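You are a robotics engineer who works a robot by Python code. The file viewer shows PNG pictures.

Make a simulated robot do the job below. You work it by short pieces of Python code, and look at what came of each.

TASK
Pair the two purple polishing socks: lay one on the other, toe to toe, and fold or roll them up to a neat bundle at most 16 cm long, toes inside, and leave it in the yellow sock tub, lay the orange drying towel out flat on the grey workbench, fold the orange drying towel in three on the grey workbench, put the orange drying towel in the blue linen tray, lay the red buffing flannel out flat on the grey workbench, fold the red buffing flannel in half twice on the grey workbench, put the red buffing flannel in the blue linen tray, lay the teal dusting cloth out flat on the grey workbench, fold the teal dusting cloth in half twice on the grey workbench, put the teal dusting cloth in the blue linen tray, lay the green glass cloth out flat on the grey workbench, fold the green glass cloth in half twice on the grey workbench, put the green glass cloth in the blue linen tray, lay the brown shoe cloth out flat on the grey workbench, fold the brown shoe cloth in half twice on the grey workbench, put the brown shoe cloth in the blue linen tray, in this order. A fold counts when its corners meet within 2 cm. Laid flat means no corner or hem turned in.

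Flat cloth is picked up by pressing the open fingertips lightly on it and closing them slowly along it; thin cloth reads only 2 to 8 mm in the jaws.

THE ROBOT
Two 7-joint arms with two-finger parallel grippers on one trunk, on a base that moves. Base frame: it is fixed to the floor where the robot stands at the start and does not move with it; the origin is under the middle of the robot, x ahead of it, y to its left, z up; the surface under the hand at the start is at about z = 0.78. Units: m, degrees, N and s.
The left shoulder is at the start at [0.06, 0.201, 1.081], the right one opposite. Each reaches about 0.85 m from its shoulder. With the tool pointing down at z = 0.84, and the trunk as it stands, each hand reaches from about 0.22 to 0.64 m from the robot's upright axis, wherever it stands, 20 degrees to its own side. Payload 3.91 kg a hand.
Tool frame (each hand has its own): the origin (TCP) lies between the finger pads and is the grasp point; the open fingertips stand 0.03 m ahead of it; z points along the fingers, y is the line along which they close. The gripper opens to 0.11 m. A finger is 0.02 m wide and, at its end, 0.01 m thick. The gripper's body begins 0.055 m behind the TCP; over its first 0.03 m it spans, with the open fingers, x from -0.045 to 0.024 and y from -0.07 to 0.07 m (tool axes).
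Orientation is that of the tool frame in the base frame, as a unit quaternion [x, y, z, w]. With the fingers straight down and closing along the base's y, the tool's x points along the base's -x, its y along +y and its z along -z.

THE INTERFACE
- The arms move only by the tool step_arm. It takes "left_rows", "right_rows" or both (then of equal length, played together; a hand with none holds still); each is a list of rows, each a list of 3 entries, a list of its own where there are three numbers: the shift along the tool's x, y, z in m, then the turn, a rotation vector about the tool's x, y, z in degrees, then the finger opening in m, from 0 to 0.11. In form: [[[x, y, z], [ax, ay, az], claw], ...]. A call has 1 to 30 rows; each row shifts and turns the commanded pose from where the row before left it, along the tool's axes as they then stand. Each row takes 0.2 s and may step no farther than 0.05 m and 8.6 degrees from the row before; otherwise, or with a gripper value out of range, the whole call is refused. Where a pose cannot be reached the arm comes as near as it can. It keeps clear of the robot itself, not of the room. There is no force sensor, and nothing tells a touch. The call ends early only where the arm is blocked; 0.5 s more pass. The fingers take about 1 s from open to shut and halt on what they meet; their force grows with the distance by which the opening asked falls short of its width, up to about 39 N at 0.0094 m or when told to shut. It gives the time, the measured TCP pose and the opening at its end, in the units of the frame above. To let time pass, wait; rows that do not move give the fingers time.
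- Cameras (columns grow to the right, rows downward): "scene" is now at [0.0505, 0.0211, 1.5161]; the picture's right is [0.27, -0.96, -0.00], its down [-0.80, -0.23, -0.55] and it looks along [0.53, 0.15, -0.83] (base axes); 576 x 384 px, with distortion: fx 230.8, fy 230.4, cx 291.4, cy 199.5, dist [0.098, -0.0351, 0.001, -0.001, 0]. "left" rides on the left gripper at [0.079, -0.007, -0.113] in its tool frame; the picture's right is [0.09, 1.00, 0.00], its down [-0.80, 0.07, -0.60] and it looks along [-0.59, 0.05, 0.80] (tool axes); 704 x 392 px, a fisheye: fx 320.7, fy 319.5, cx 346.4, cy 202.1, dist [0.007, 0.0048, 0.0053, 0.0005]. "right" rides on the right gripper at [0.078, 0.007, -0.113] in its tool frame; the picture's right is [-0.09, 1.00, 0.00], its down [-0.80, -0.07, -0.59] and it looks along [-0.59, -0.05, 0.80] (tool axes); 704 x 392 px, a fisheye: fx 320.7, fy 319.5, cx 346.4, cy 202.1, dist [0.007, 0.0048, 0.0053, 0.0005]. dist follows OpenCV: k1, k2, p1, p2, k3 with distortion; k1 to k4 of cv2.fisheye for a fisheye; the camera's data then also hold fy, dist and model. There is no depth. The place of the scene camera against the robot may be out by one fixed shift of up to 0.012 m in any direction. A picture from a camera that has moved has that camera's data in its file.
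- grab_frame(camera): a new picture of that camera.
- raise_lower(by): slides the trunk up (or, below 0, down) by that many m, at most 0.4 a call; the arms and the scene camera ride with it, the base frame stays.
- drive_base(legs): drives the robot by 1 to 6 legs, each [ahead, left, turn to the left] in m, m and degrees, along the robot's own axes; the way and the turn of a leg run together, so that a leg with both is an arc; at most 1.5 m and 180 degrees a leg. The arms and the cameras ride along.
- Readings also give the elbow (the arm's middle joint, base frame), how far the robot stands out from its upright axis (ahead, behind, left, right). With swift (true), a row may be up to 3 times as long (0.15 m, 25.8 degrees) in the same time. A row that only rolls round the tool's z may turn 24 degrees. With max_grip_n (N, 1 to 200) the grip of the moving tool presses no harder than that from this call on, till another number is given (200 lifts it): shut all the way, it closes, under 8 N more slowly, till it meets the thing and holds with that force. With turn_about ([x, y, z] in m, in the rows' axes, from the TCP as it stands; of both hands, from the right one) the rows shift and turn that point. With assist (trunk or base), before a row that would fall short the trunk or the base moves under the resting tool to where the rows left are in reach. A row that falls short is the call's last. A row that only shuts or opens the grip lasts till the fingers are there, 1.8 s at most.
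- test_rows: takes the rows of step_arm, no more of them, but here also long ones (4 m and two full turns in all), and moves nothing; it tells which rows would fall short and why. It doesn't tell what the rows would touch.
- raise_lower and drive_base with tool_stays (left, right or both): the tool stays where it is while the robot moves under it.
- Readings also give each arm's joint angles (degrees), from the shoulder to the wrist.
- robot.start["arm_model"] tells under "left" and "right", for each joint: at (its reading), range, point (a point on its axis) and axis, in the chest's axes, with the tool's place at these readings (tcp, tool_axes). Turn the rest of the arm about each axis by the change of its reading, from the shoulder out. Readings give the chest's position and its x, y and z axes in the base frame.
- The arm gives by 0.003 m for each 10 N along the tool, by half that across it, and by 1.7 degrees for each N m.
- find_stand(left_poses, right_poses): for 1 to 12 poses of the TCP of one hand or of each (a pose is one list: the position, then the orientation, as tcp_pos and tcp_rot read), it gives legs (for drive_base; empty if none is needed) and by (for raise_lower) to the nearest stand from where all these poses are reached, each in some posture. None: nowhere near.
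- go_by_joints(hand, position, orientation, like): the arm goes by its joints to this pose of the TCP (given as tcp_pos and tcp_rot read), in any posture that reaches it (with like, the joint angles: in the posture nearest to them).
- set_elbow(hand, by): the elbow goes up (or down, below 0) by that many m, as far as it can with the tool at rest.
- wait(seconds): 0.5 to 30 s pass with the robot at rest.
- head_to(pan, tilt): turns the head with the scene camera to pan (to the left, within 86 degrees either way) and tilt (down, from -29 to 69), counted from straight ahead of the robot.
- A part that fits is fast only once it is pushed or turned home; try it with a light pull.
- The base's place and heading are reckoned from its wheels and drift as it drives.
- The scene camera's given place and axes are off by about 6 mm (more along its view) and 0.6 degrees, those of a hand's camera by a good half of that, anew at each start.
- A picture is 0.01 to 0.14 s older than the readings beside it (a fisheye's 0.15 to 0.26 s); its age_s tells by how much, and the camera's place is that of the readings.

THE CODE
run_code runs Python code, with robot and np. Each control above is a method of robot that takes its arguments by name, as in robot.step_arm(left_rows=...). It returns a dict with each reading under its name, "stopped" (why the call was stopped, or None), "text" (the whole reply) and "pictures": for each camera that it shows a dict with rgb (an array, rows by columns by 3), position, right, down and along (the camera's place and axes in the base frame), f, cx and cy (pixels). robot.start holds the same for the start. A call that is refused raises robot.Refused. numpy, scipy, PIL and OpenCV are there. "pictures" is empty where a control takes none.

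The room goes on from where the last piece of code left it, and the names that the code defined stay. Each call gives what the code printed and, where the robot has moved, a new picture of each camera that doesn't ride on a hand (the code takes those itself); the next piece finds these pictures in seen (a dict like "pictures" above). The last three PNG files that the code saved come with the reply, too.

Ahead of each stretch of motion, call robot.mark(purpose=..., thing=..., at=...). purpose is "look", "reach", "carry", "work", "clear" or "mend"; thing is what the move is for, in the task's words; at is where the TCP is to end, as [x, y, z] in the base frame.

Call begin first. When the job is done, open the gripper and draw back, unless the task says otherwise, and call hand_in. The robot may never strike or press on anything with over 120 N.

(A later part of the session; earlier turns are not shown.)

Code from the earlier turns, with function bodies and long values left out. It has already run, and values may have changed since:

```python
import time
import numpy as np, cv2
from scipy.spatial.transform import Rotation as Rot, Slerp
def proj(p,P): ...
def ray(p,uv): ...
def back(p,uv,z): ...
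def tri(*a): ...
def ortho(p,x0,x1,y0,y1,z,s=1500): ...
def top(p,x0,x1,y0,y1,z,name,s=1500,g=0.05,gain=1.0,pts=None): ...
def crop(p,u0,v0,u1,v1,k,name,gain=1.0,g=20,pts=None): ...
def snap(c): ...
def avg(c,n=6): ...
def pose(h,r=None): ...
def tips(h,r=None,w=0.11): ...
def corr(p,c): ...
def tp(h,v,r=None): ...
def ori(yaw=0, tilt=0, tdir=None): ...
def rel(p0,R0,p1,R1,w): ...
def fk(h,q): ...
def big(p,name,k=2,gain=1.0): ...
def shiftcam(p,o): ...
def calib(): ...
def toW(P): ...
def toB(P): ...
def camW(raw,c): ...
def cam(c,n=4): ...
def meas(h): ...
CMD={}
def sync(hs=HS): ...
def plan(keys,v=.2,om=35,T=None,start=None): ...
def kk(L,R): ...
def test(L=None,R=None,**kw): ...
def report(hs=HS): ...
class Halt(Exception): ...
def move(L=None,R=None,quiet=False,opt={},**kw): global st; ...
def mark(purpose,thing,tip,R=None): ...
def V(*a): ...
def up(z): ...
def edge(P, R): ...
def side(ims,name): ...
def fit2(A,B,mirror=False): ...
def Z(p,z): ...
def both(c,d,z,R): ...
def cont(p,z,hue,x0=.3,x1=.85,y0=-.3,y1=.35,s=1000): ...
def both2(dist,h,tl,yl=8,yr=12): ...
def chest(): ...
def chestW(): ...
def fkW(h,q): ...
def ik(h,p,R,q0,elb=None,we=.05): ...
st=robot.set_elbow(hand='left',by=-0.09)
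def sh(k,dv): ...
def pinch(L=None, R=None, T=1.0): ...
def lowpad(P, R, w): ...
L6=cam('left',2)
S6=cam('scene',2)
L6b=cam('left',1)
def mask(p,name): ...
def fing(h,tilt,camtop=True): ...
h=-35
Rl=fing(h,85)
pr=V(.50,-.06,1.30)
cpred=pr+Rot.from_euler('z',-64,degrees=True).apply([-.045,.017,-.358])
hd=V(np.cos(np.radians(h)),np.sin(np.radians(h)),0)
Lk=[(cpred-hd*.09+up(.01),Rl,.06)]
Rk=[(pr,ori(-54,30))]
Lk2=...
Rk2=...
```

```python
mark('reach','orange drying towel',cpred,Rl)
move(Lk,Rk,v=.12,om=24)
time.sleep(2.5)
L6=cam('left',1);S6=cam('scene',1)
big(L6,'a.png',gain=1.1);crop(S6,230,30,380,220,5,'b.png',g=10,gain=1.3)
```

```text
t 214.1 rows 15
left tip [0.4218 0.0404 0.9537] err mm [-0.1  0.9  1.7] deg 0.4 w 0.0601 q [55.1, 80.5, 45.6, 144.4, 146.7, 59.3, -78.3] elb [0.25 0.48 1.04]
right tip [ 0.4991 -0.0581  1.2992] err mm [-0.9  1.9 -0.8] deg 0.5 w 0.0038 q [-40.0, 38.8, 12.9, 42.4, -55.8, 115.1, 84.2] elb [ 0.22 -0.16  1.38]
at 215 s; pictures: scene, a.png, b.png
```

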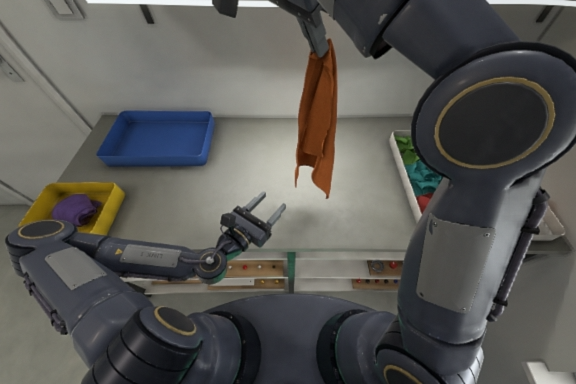

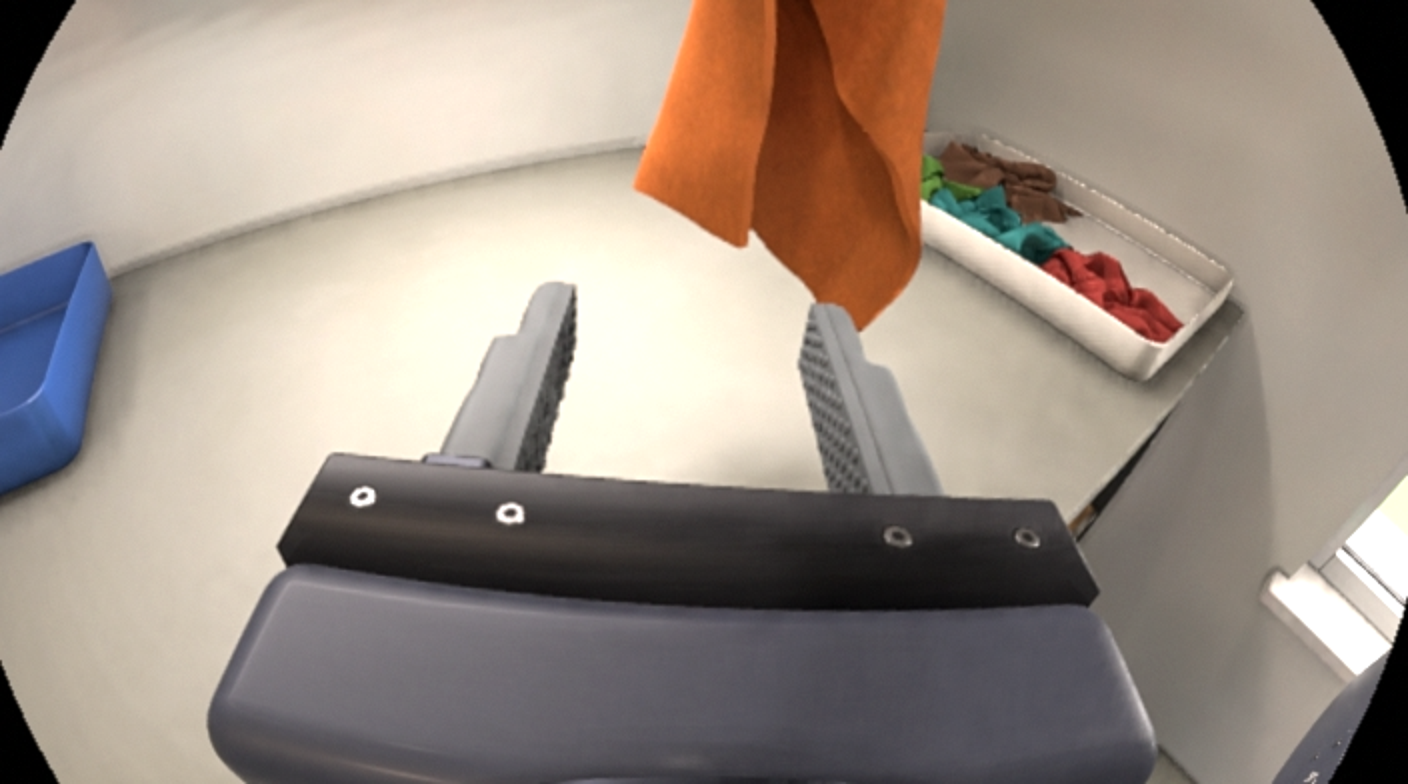

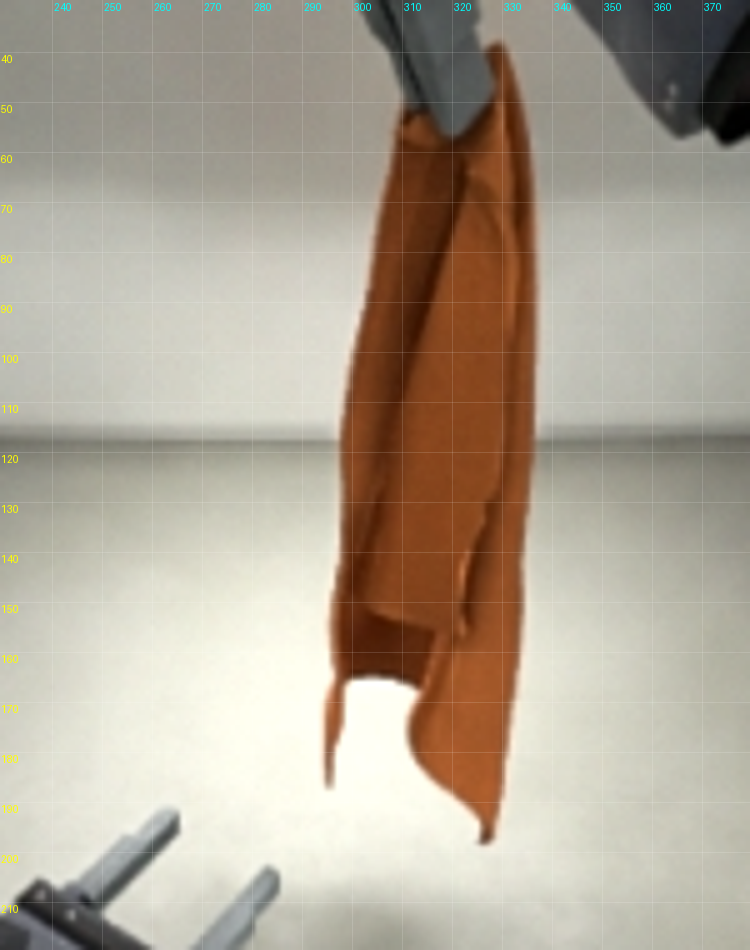

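```python
for i in range(10):
    p=cam('left',1);m=mask(p,'orange')[:140,:385];v,u=np.nonzero(m);k=np.argmax(v);print(u[k],v[k],end=' | ')
L6=cam('left',2);S6=cam('scene',2)
side([crop(S6,270,130,350,210,8,None,g=10,gain=1.1),crop(L6,300,30,480,180,5,None,g=10)],'a.png')
```

```text
384 123 | 384 123 | 384 123 | 384 123 | 384 123 | 384 123 | 384 123 | 384 123 | 384 123 | 384 123 |
at 215 s; pictures: a.png
```

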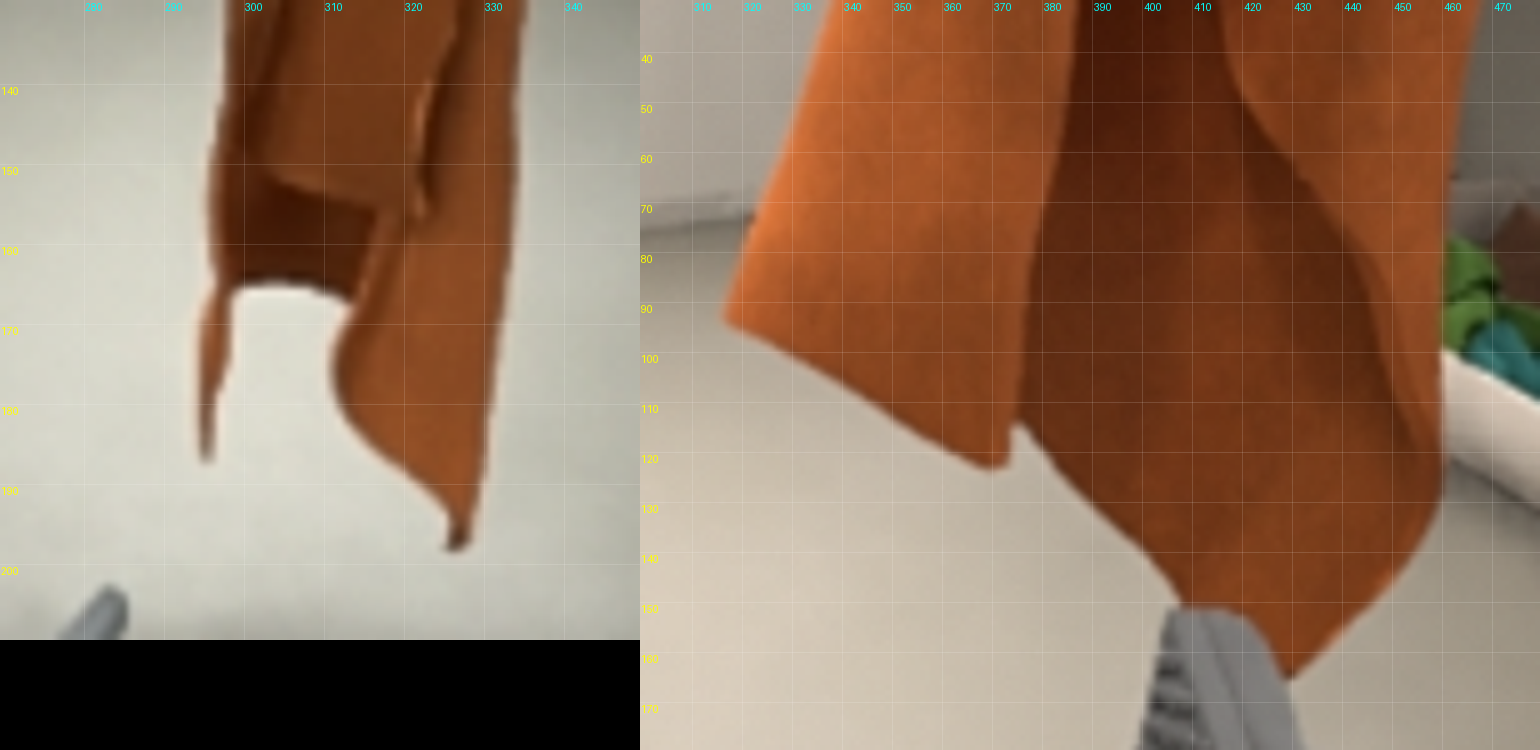

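```python
C3,e=tri((S6,(295.5,187.3)),(L6,(372.5,123)));print('C3',C3,e)
print('C4',tri((S6,(326.5,198.3)),(L6,(429,166))))
print('fold',tri((S6,(298,166)),(L6,(316,94))))
print('edge up',tri((S6,(296,163)),(L6,(381,62))))
h=-15; Rl=fing(h,85); hd=V(np.cos(np.radians(h)),np.sin(np.radians(h)),0)
gp=C3+V(.022,0,.012)
Lk=[(gp-hd*.05,Rl,.04),(gp,)]
for h,tl in((-15,85),(-20,80),(-25,80),(-10,70)):
    Rl=fing(h,tl); hd=Rl.apply([0,0,1]); print(h,tl); test([(gp-hd*.05,Rl,.04),(gp,)])
```

```text
C3 [ 0.4748 -0.0214  0.9375] [0.0007, 0.0007]
C4 (array([ 0.486 , -0.1261,  0.8582]), [0.0003, 0.0003])
fold (array([ 0.5735, -0.0315,  0.9216]), [0.0012, 0.0012])
edge up (array([ 0.5061, -0.0308,  0.9883]), [0.0163, 0.0163])
-15 85
test 6 every row is in reach
-20 80
test 5 every row is in reach
-25 80
test 5 left hand would fall short: row 2, 3, 4 (row 2: joint 5 at its end (1 is at the shoulder); short by 0.003 m and 1.0 degrees; another posture of the arm reaches the last pose; with assist the robot looks for a place from which the rows are in reach)
-10 70
test 7 left hand would fall short: row 2, 3, 4, 5, 6, 7 (row 2: joint 5 at its end (1 is at the shoulder); short by 0.006 m and 3.0 degrees; another posture of the arm reaches the last pose; with assist the robot looks for a place from which the rows are in reach)
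at 215 s; pictures: scene
```

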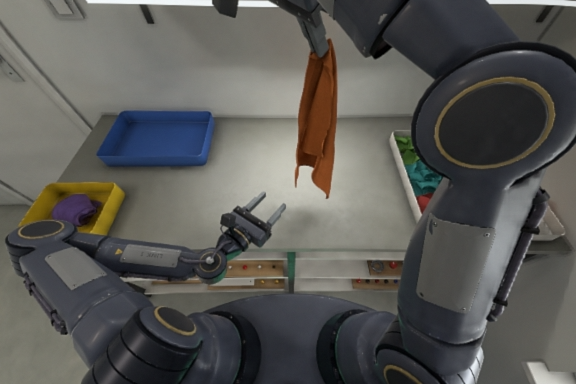

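```python
h=-18; Rl=fing(h,86); hd=Rl.apply([0,0,1]); gp=C3+V(.024,-.002,.010)
Lk=[(gp-hd*.05,Rl,.04),(gp,)]
Lk2=[(V(.51,.08,.98),fing(-45,75)),(V(.58,.21,1.04),ori(108,45,-55)),(V(.70,.29,1.08),ori(90,30,0)),(V(.55,.29,.93),ori(85,40,-5)),(V(.385,.29,.79),ori(72,48,-18))]
Rk2=[(V(.52,-.06,1.27),ori(-35,32)),(V(.59,-.06,1.19),ori(0,33)),(V(.70,-.05,1.08),ori(35,32)),(V(.55,-.05,.93),ori(40,20)),(V(.39,-.05,.785),ori(45,0))]
if test(Lk+Lk2,[None,None]+Rk2):
    mark('reach','orange drying towel',gp,Rl)
    move(Lk,v=[.1,.07])
    L6=cam('left',1);S6=cam('scene',1)
    big(L6,'a.png',gain=1.1);crop(S6,230,130,380,240,7,'b.png',g=10,gain=1.1)
```

```text
test 35 left hand would fall short: row 4, 5 (row 4: joint 5 at its end (1 is at the shoulder); short by 0.014 m and 4.0 degrees; another posture of the arm reaches the last pose; with assist the robot looks for a place from which the rows are in reach)
at 215 s; pictures: scene
```

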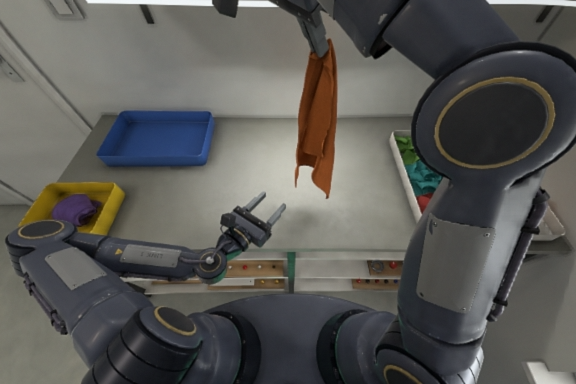

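```python
for mid in ([(V(.51,.08,.98),fing(-50,88)),(V(.58,.21,1.04),ori(105,60,-70))],[(V(.51,.08,.98),fing(-60,90)),(V(.58,.21,1.04),ori(100,55,-70))],[(V(.53,.06,.98),fing(-40,92)),(V(.60,.21,1.04),ori(110,70,-65))],[(V(.52,.10,1.0),fing(-50,80)),(V(.58,.21,1.04),ori(108,45,-55))]):
    Lk2[:2]=mid
    if test(Lk+Lk2,[None,None]+Rk2): break
```

```text
test 39 every row is in reach
at 215 s; pictures: scene
```

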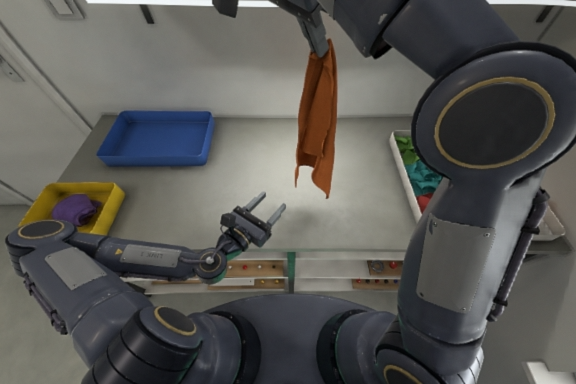

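```python
mark('reach','orange drying towel',gp,Rl)
move(Lk,v=[.1,.07])
L6=cam('left',1);S6=cam('scene',1)
big(L6,'a.png',gain=1.1);crop(S6,230,130,380,240,7,'b.png',g=10,gain=1.1)
```

```text
t 216.8 rows 8
left tip [ 0.4972 -0.0221  0.9495] err mm [-1.6  1.3  2. ] deg 0.2 w 0.0397 q [32.5, 98.6, 55.3, 128.5, 158.9, 85.3, -89.5] elb [0.34 0.35 0.98]
at 217 s; pictures: scene, a.png, b.png
```

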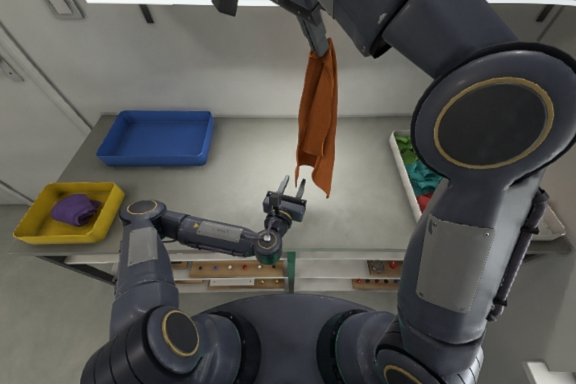

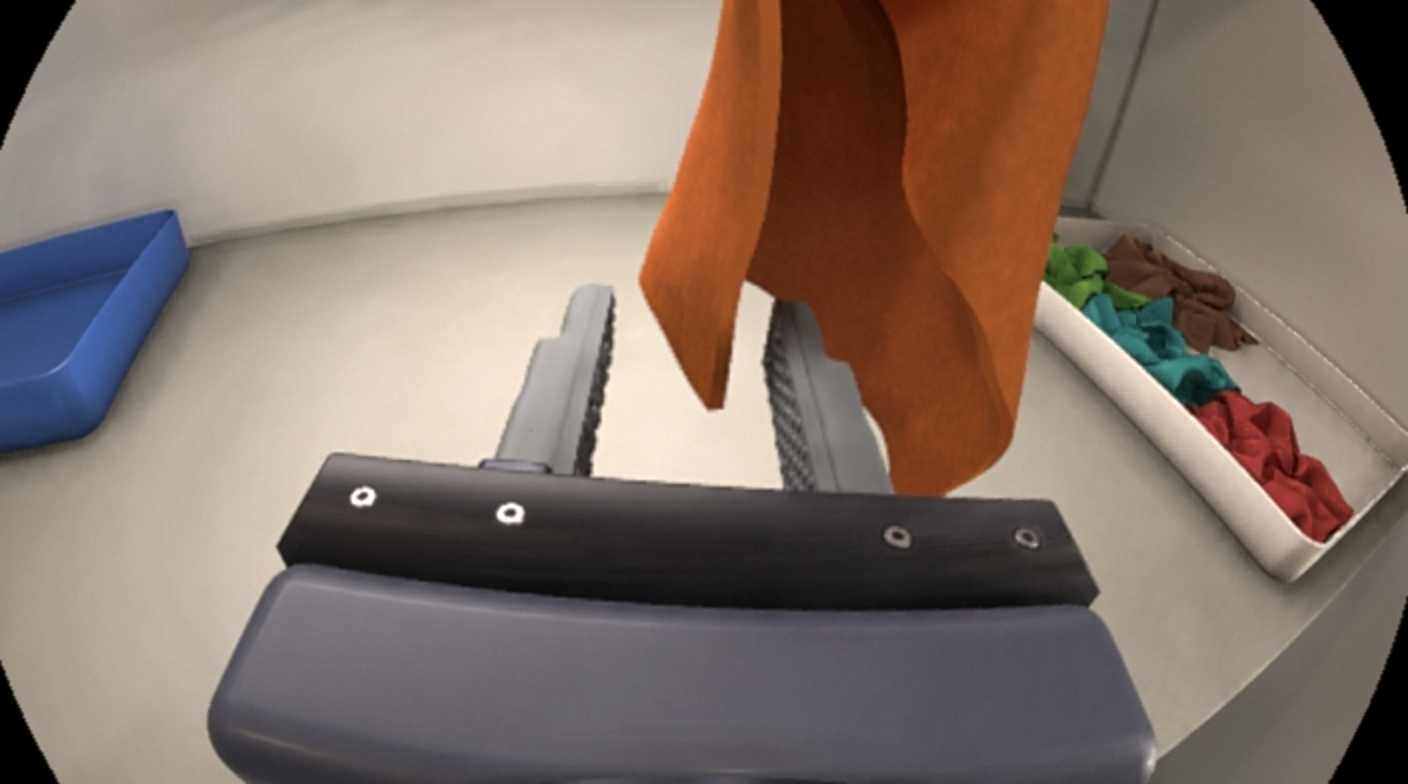

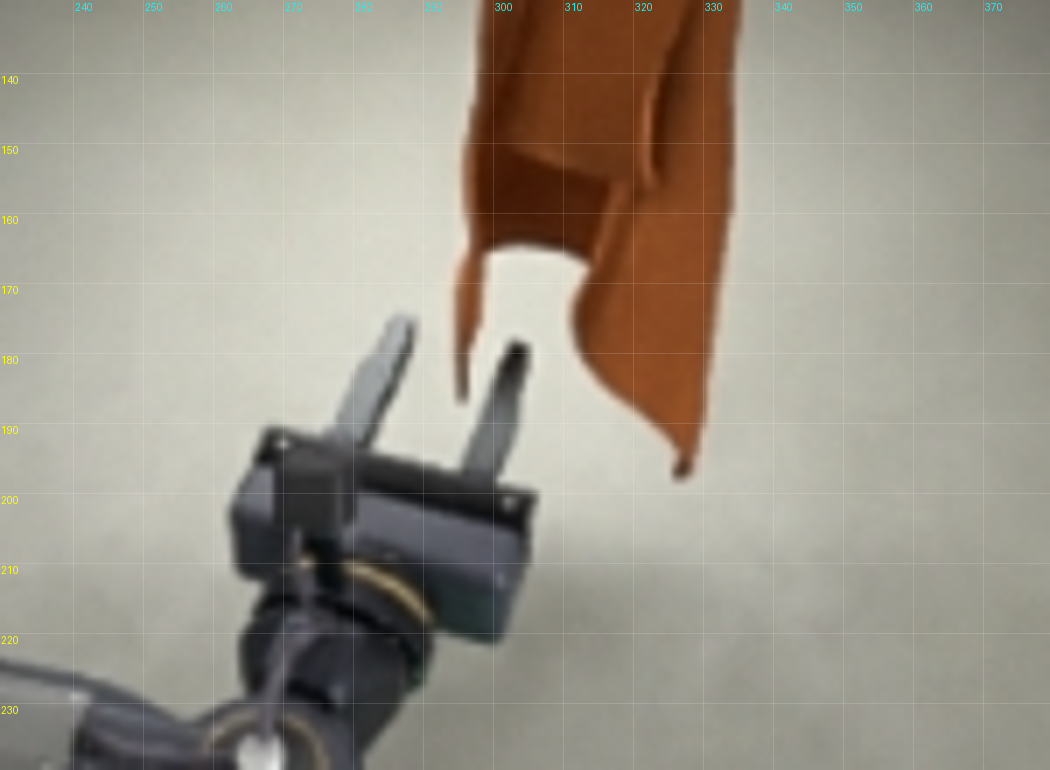

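```python
def grip(L=None,R=None):
    global st
    A={h+'_rows':[[[0,0,0],[0,0,0],float(w)]] for h,w in(('left',L),('right',R)) if w is not None}
    st=robot.step_arm(**A)
    for h,w in(('left',L),('right',R)):
        if w is not None: CMD[h]=(CMD[h][0],CMD[h][1],w); print(h,'w',st[h+'_width'],st['time_s'])
grip(L=0)
assert st['left_width']>.0005
Lk=[(V(.51,.08,1.0),fing(-50,88)),(V(.58,.21,1.075),ori(105,60,-70)),(V(.70,.292,1.095),ori(90,30,0))]
Rk=[(V(.52,-.06,1.27),ori(-35,32)),(V(.59,-.06,1.19),ori(0,33)),(V(.70,-.052,1.095),ori(35,34))]
if test(Lk,Rk):
    mark('work','orange drying towel',Lk[-1][0],Lk[-1][1])
    move(Lk,Rk,v=.16)
    time.sleep(1)
    L6=cam('left',1);R6=cam('right',1);S6=cam('scene',1)
    big(L6,'a.png',gain=1.1);big(R6,'b.png',gain=1.2);big(S6,'c.png')
```

```text
left w 0.0027 217.8
test 20 every row is in reach
t 223.3 rows 20
left tip [0.7002 0.2931 1.0955] err mm [0.2 1.1 0.5] deg 0.1 w 0.0027 q [28.3, 49.1, 63.0, 58.1, 108.8, -71.6, -70.5] elb [0.29 0.39 1.25]
right tip [ 0.7001 -0.05    1.0956] err mm [0.1 2.  0.6] deg 0.2 w 0.0038 q [1.1, 48.9, 35.8, 57.3, -41.0, 56.8, -6.0] elb [ 0.32 -0.28  1.29]
at 225 s; pictures: scene, a.png, b.png, c.png
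```

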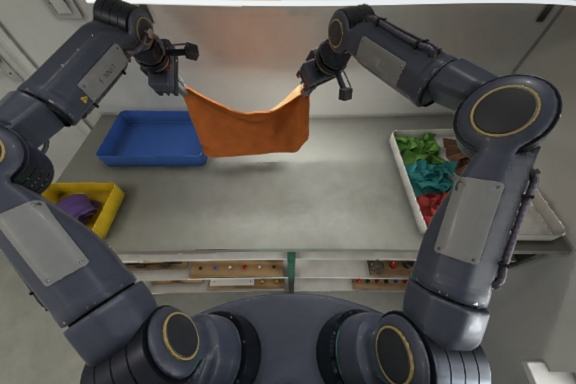

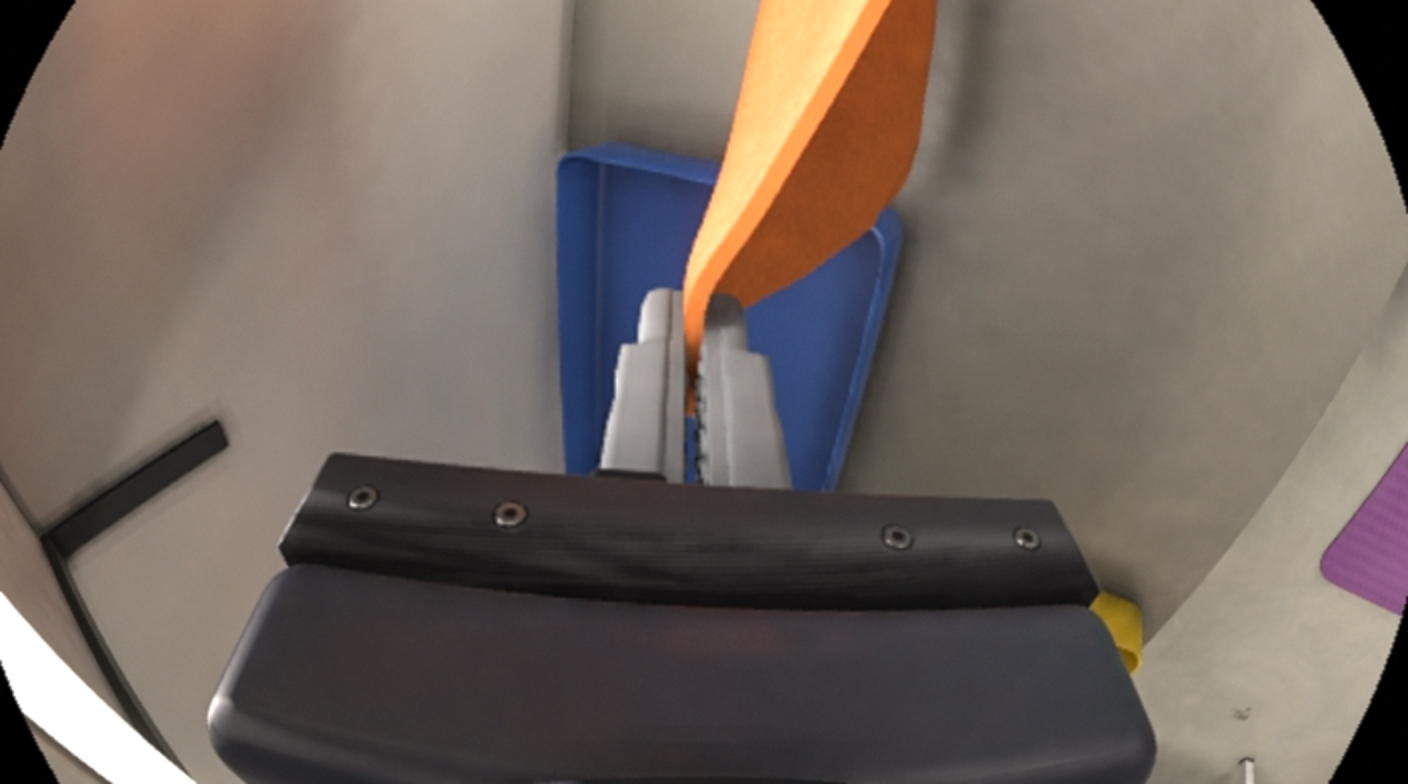

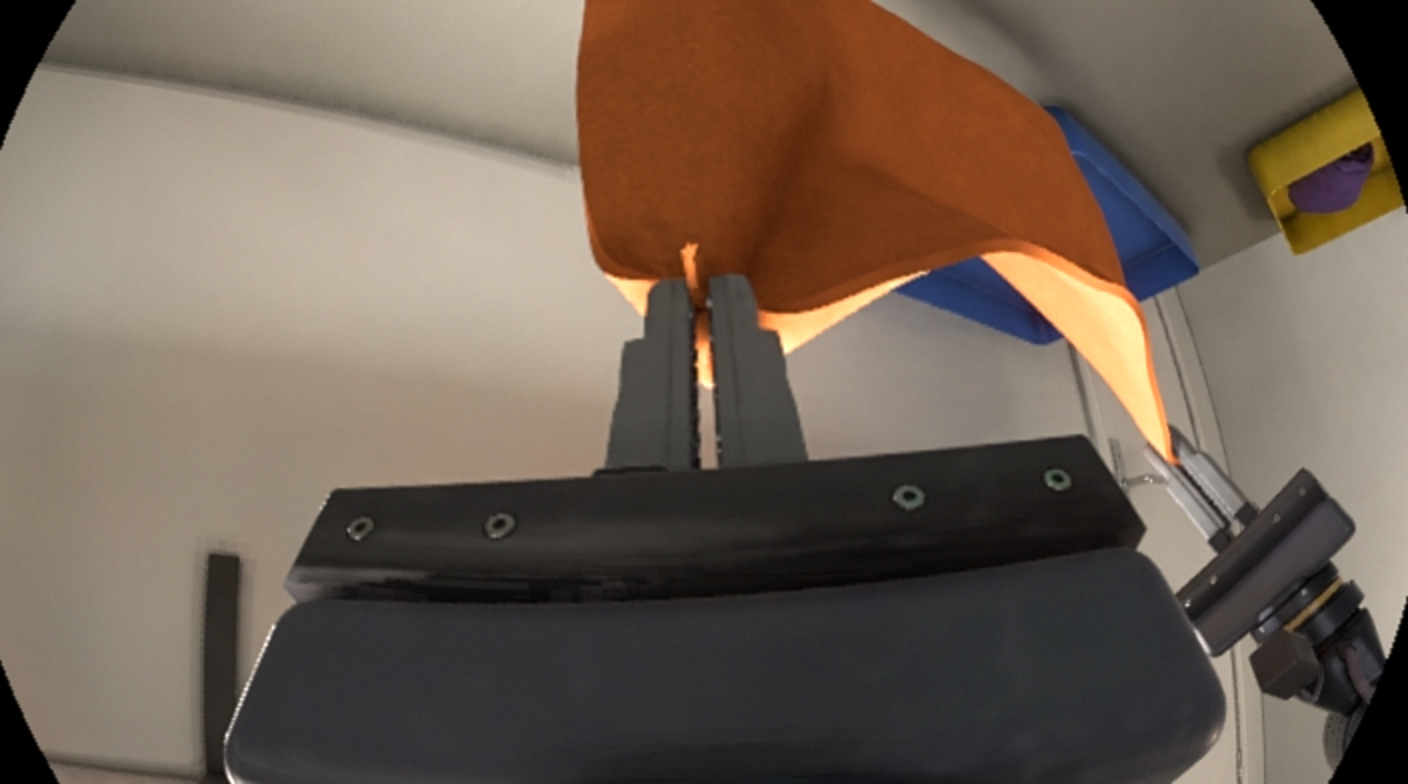

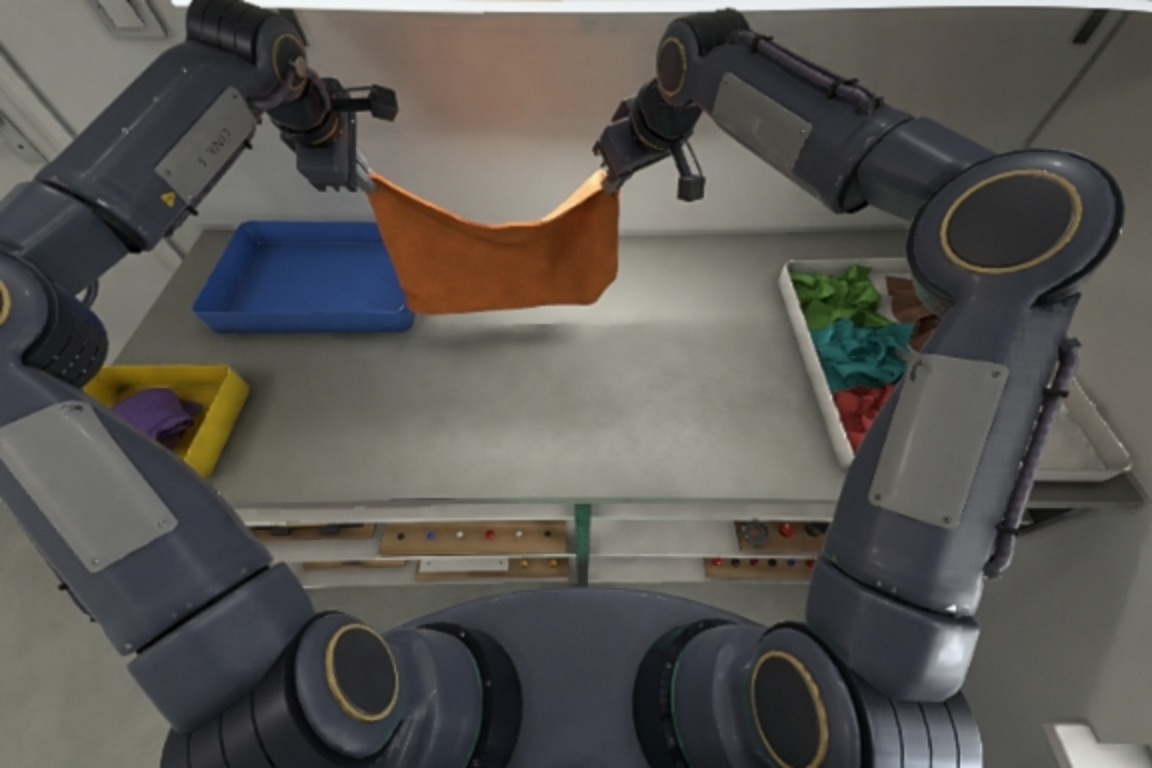

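```python
Lk=[(V(.695,.285,1.075),ori(90,30,0)),(V(.665,.283,1.035),ori(89,32,-1)),(V(.59,.283,.965),ori(86,37,-4))]
Rk=[(V(.695,-.085,1.075),ori(35,32)),(V(.665,-.092,1.035),ori(36,28)),(V(.59,-.092,.965),ori(39,20))]
mark('work','orange drying towel',Lk[-1][0],Lk[-1][1])
move(Lk,Rk,v=.1)
L6=cam('left',1);R6=cam('right',1);S6=cam('scene',1)
big(L6,'a.png',gain=1.1);big(R6,'b.png',gain=1.2);crop(S6,150,70,400,260,5,'c.png',g=0)
```

```text
t 227.2 rows 11
left tip [0.5894 0.2833 0.9667] err mm [-0.6  0.3  1.7] deg 0.5 w 0.0027 q [51.7, 40.8, 60.4, 103.9, 93.3, -39.7, -45.2] elb [0.2  0.45 1.26]
right tip [ 0.5874 -0.0912  0.9636] err mm [-2.6  0.8 -1.4] deg 0.3 w 0.0036 q [8.2, 43.2, 30.1, 85.9, -42.1, 48.5, -2.4] elb [ 0.29 -0.32  1.3 ]
at 227 s; pictures: scene, a.png, b.png, c.png
```

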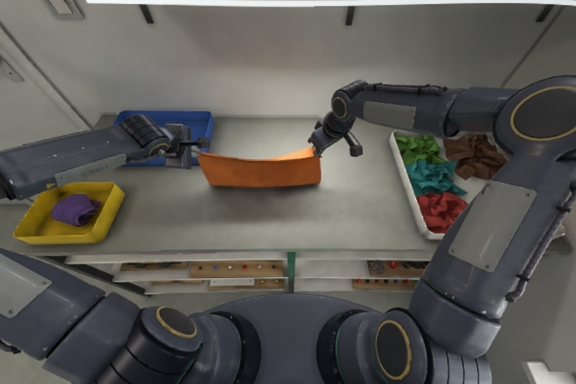

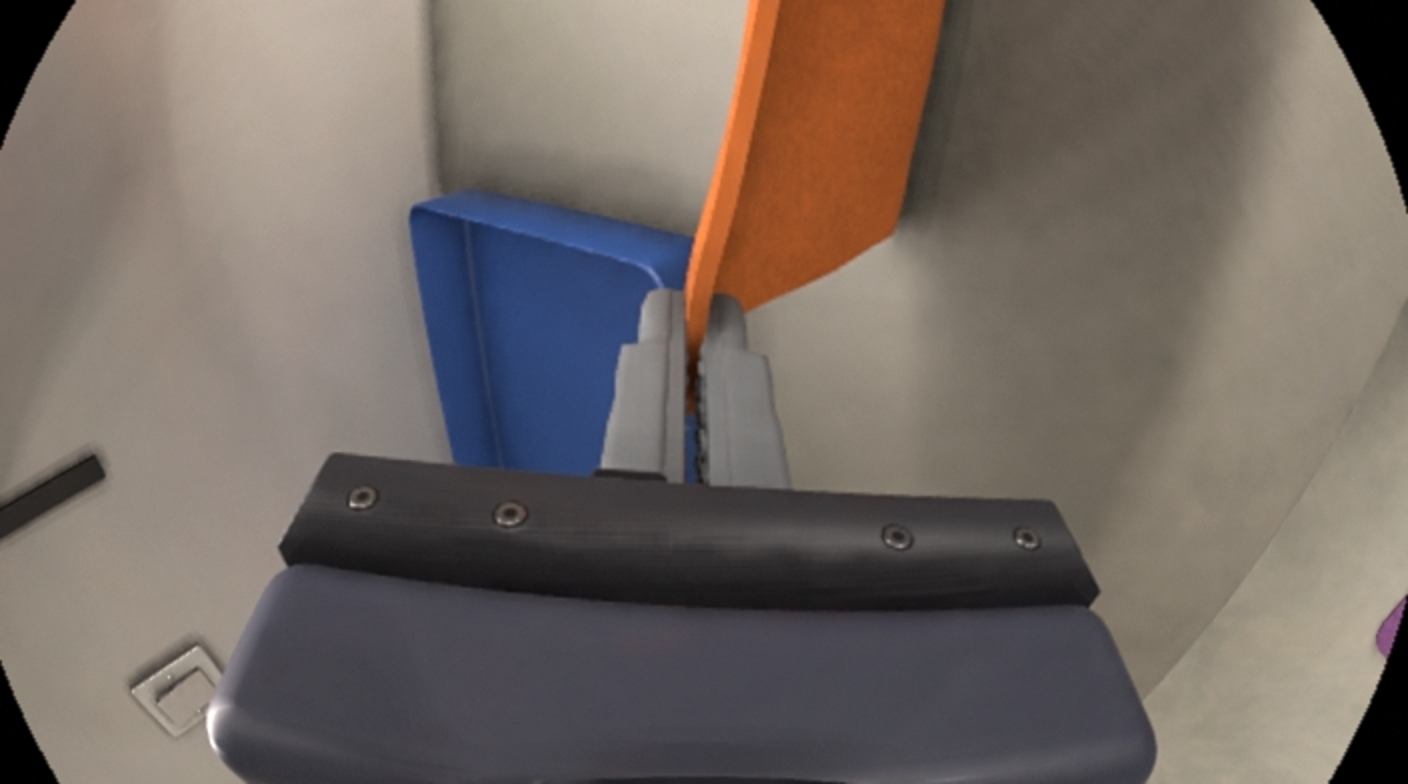

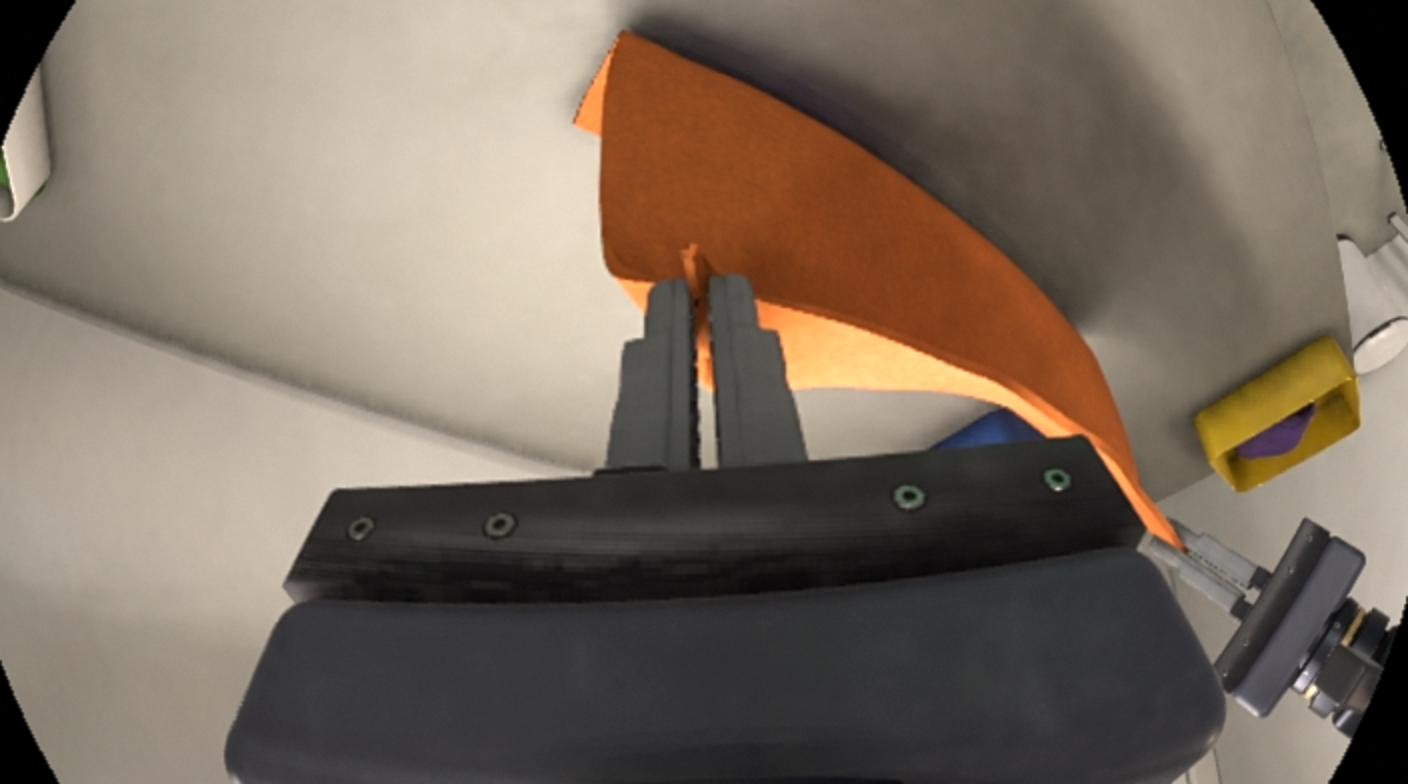

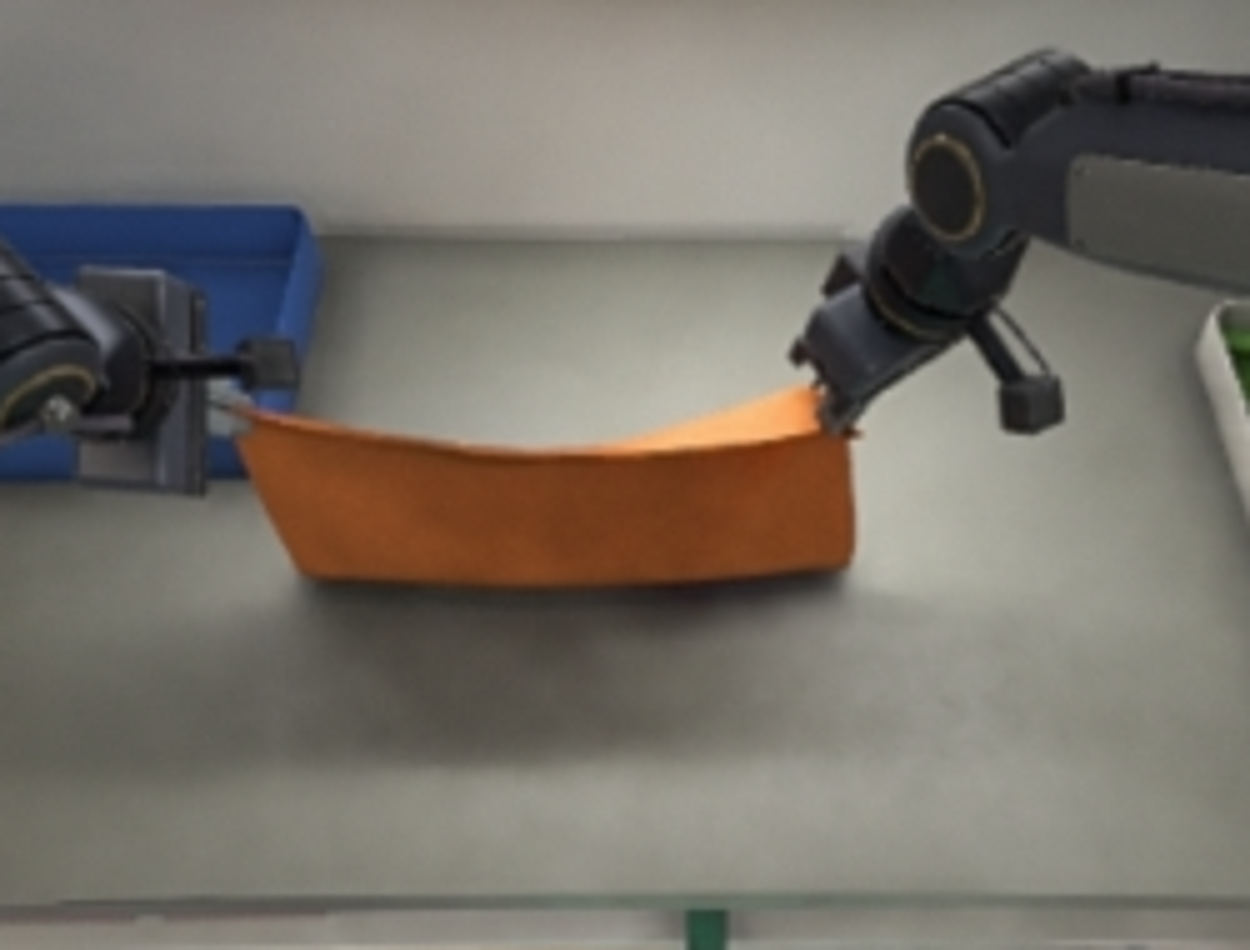

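```python
Lk=[(V(.50,.286,.885),ori(80,42,-10)),(V(.43,.288,.82),ori(75,46,-15)),(V(.392,.288,.792),ori(72,48,-18))]
Rk=[(V(.50,-.095,.885),ori(42,12)),(V(.435,-.096,.82),ori(44,4)),(V(.398,-.096,.786),ori(45,0))]
if test(Lk,Rk):
    mark('work','orange drying towel',Lk[-1][0],Lk[-1][1])
    move(Lk,Rk,v=.1)
    L6=cam('left',2);R6=cam('right',2);S6=cam('scene',2)
    big(L6,'a.png',gain=1.1);big(R6,'b.png',gain=1.2);top(S6,.32,.74,-.2,.38,.783,'c.png',s=2200)
```

```text
test 8 every row is in reach
t 231.1 rows 15
left tip [0.3915 0.2876 0.7917] err mm [-0.5 -0.4 -0.3] deg 0.3 w 0.0027 q [97.2, 68.4, 55.4, 135.1, 15.2, -26.2, -27.0] elb [0.02 0.54 1.09]
right tip [ 0.3961 -0.0955  0.7862] err mm [-1.9  0.5  0.2] deg 0.2 w 0.0037 q [-2.2, 52.2, 13.8, 114.3, -61.6, 35.3, 23.5] elb [ 0.33 -0.26  1.28]
at 231 s; pictures: scene, a.png, b.png, c.png
```

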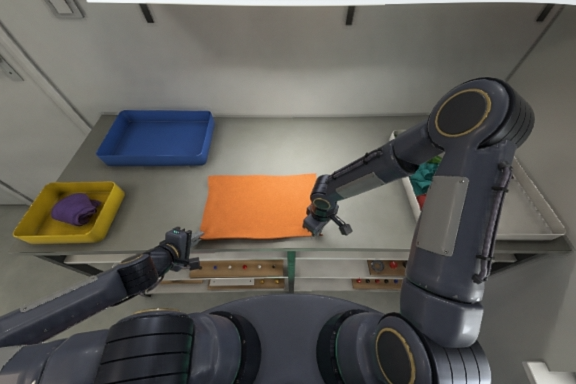

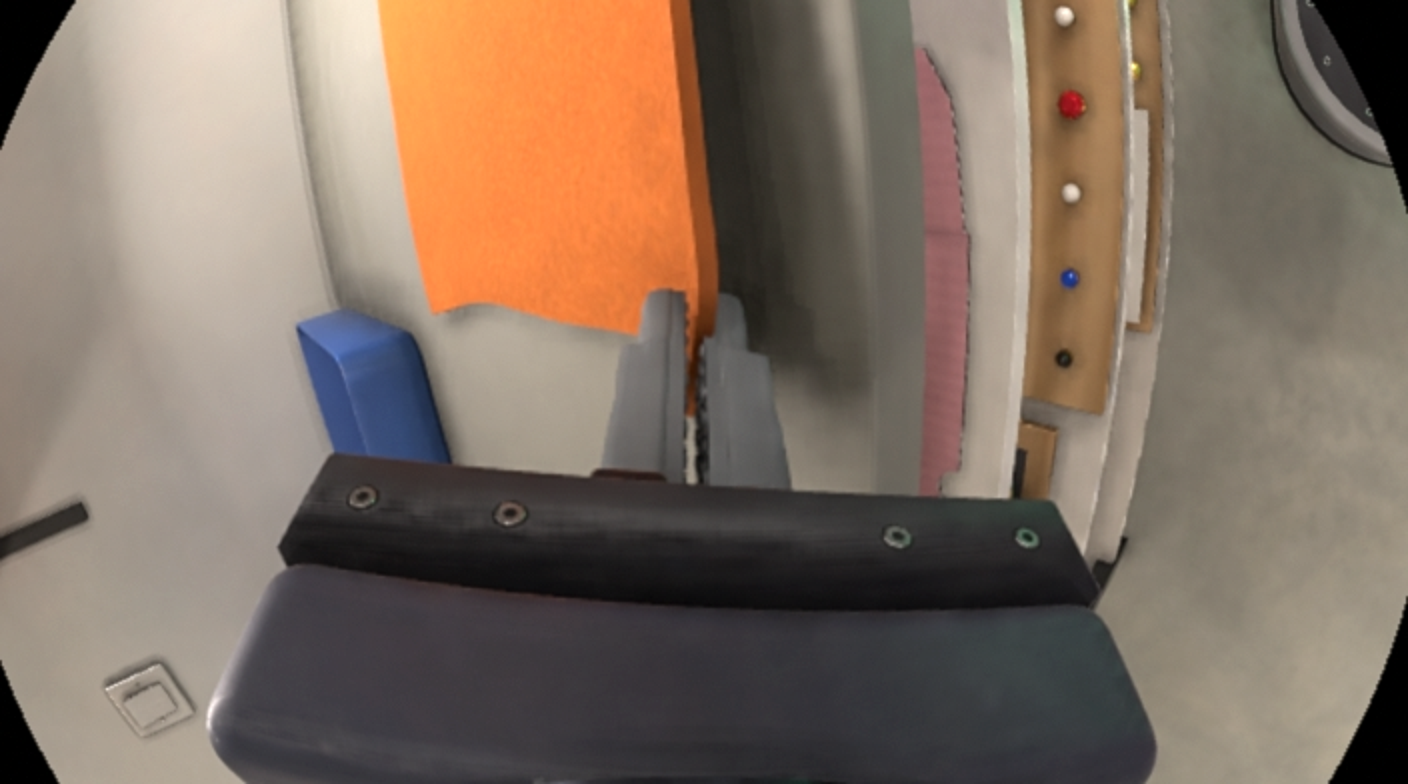

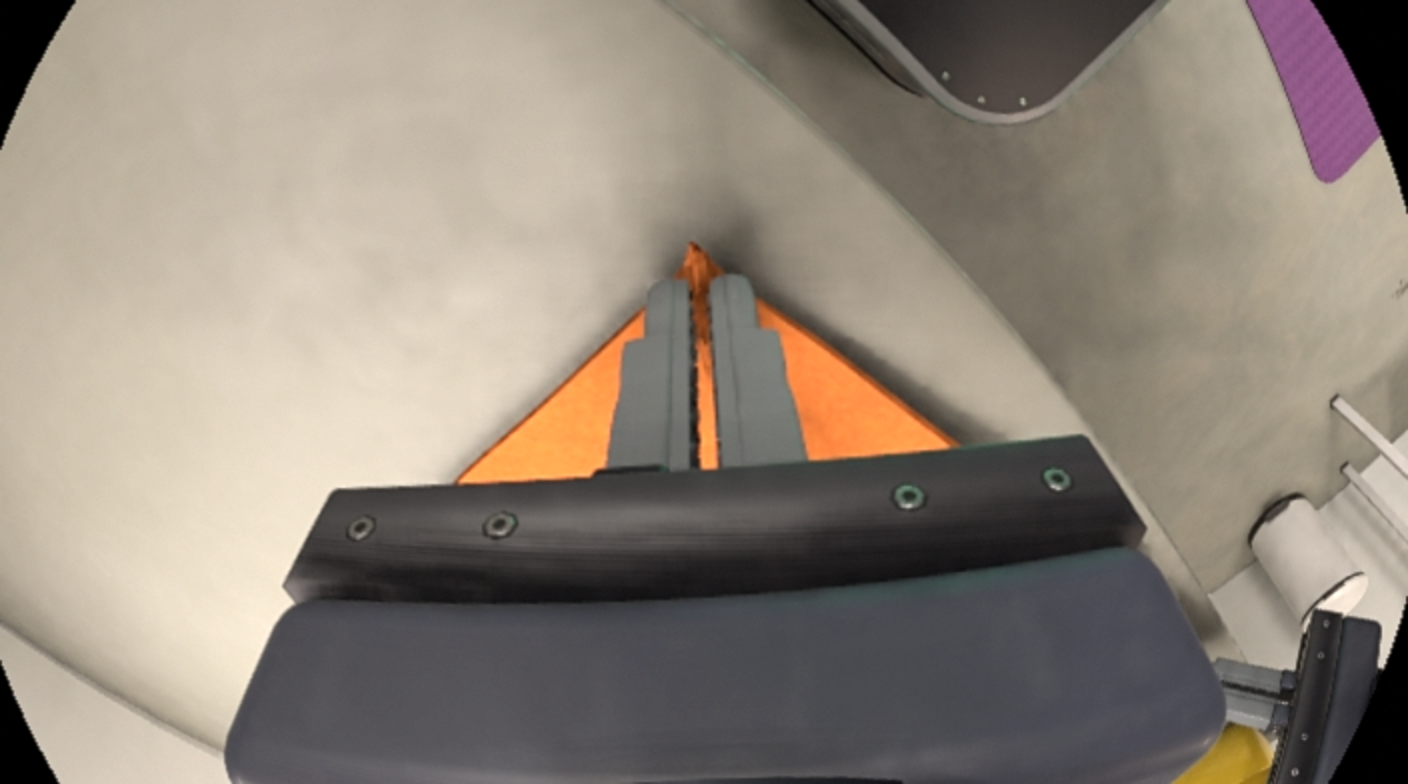

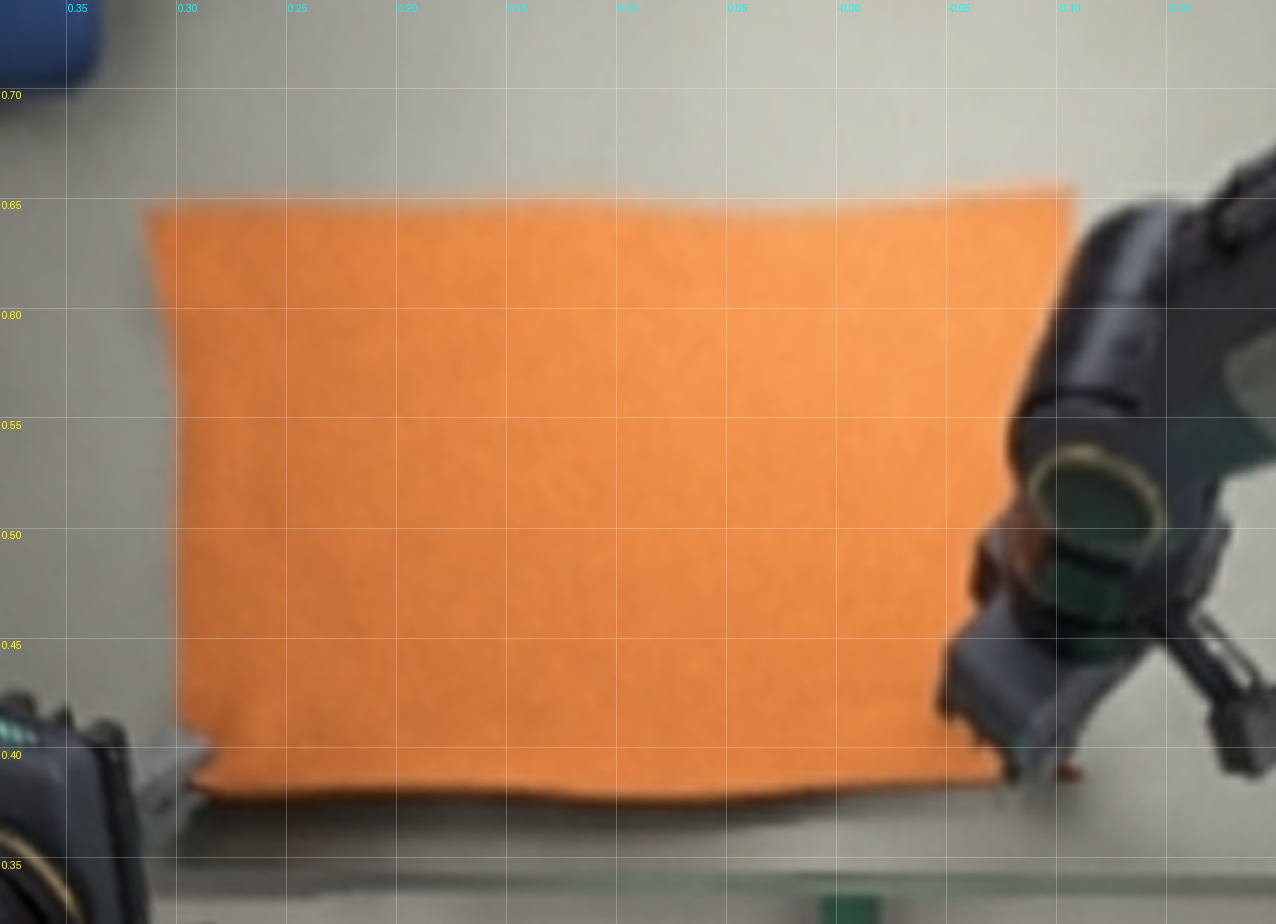

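```python
cl,Rl,_=CMD['left'];cr,Rr_,_=CMD['right']
yl=Rl.apply([0,1,0]); yl*=np.sign(yl[2]); zl=Rl.apply([0,0,1]); bk=-Z(zl,0)/np.linalg.norm(zl[:2])
Lk=[(cl+yl*.008+bk*.003,None,.02),(cl+yl*.009+bk*.035,None,.022),(V(.38,.33,.87),ori(55,35,-10),.03),(V(.52,.36,.96),ori(10,20),.032)]
Rk=[(cr+V(-.001,-.001,-.0025),None,.02),(cr+V(-.003,-.003,-.002),None,.04),(V(.39,-.11,.85),ori(35,0),.036),(V(.37,-.10,.96),ori(5,8),.032)]
Rf=ori(0,25);Rn=ori(0,10)
Lk2=[(edge([.63,.17,.82],Rf),Rf),(edge([.63,.17,.783],Rf),),(edge([.63,.03,.91],Rf),),(V(.635,-.10,.80),ori(0,35,45))]
Rk2=[(edge([.39,.17,.82],Rn),Rn),(edge([.39,.17,.783],Rn),),(edge([.39,.03,.91],Rn),),(V(.39,-.10,.80),ori(0,28,70))]
test(Lk+Lk2,Rk+Rk2)
```

```text
test 36 every row is in reach
at 231 s; pictures: scene
```

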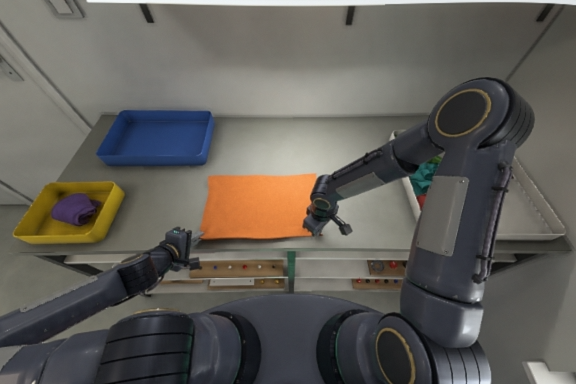

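```python
Rk[-1]=(V(.38,-.14,.96),ori(5,8),.032)
mark('clear','orange drying towel',Lk[-1][0])
move(Lk,Rk,v=.18,T=[.4,.4,0,0])
L6=cam('left');R6=cam('right');S6=cam('scene')
big(L6,'a.png',gain=1.0);big(R6,'b.png',gain=1.1);top(S6,.32,.74,-.2,.38,.783,'c.png',s=2200)
```

```text
t 235.3 rows 17
left tip [0.5208 0.3594 0.9601] err mm [ 0.8 -0.6  0.1] deg 0.3 w 0.0314 q [-12.4, 25.6, -35.4, 100.4, -2.0, 31.7, -8.6] elb [0.21 0.28 1.38]
right tip [ 0.3782 -0.1403  0.9602] err mm [-1.8 -0.3  0.2] deg 0.5 w 0.0329 q [-2.6, 16.9, 18.4, 123.4, -38.1, 46.1, 41.8] elb [ 0.16 -0.31  1.38]
at 235 s; pictures: scene, a.png, b.png, c.png
```

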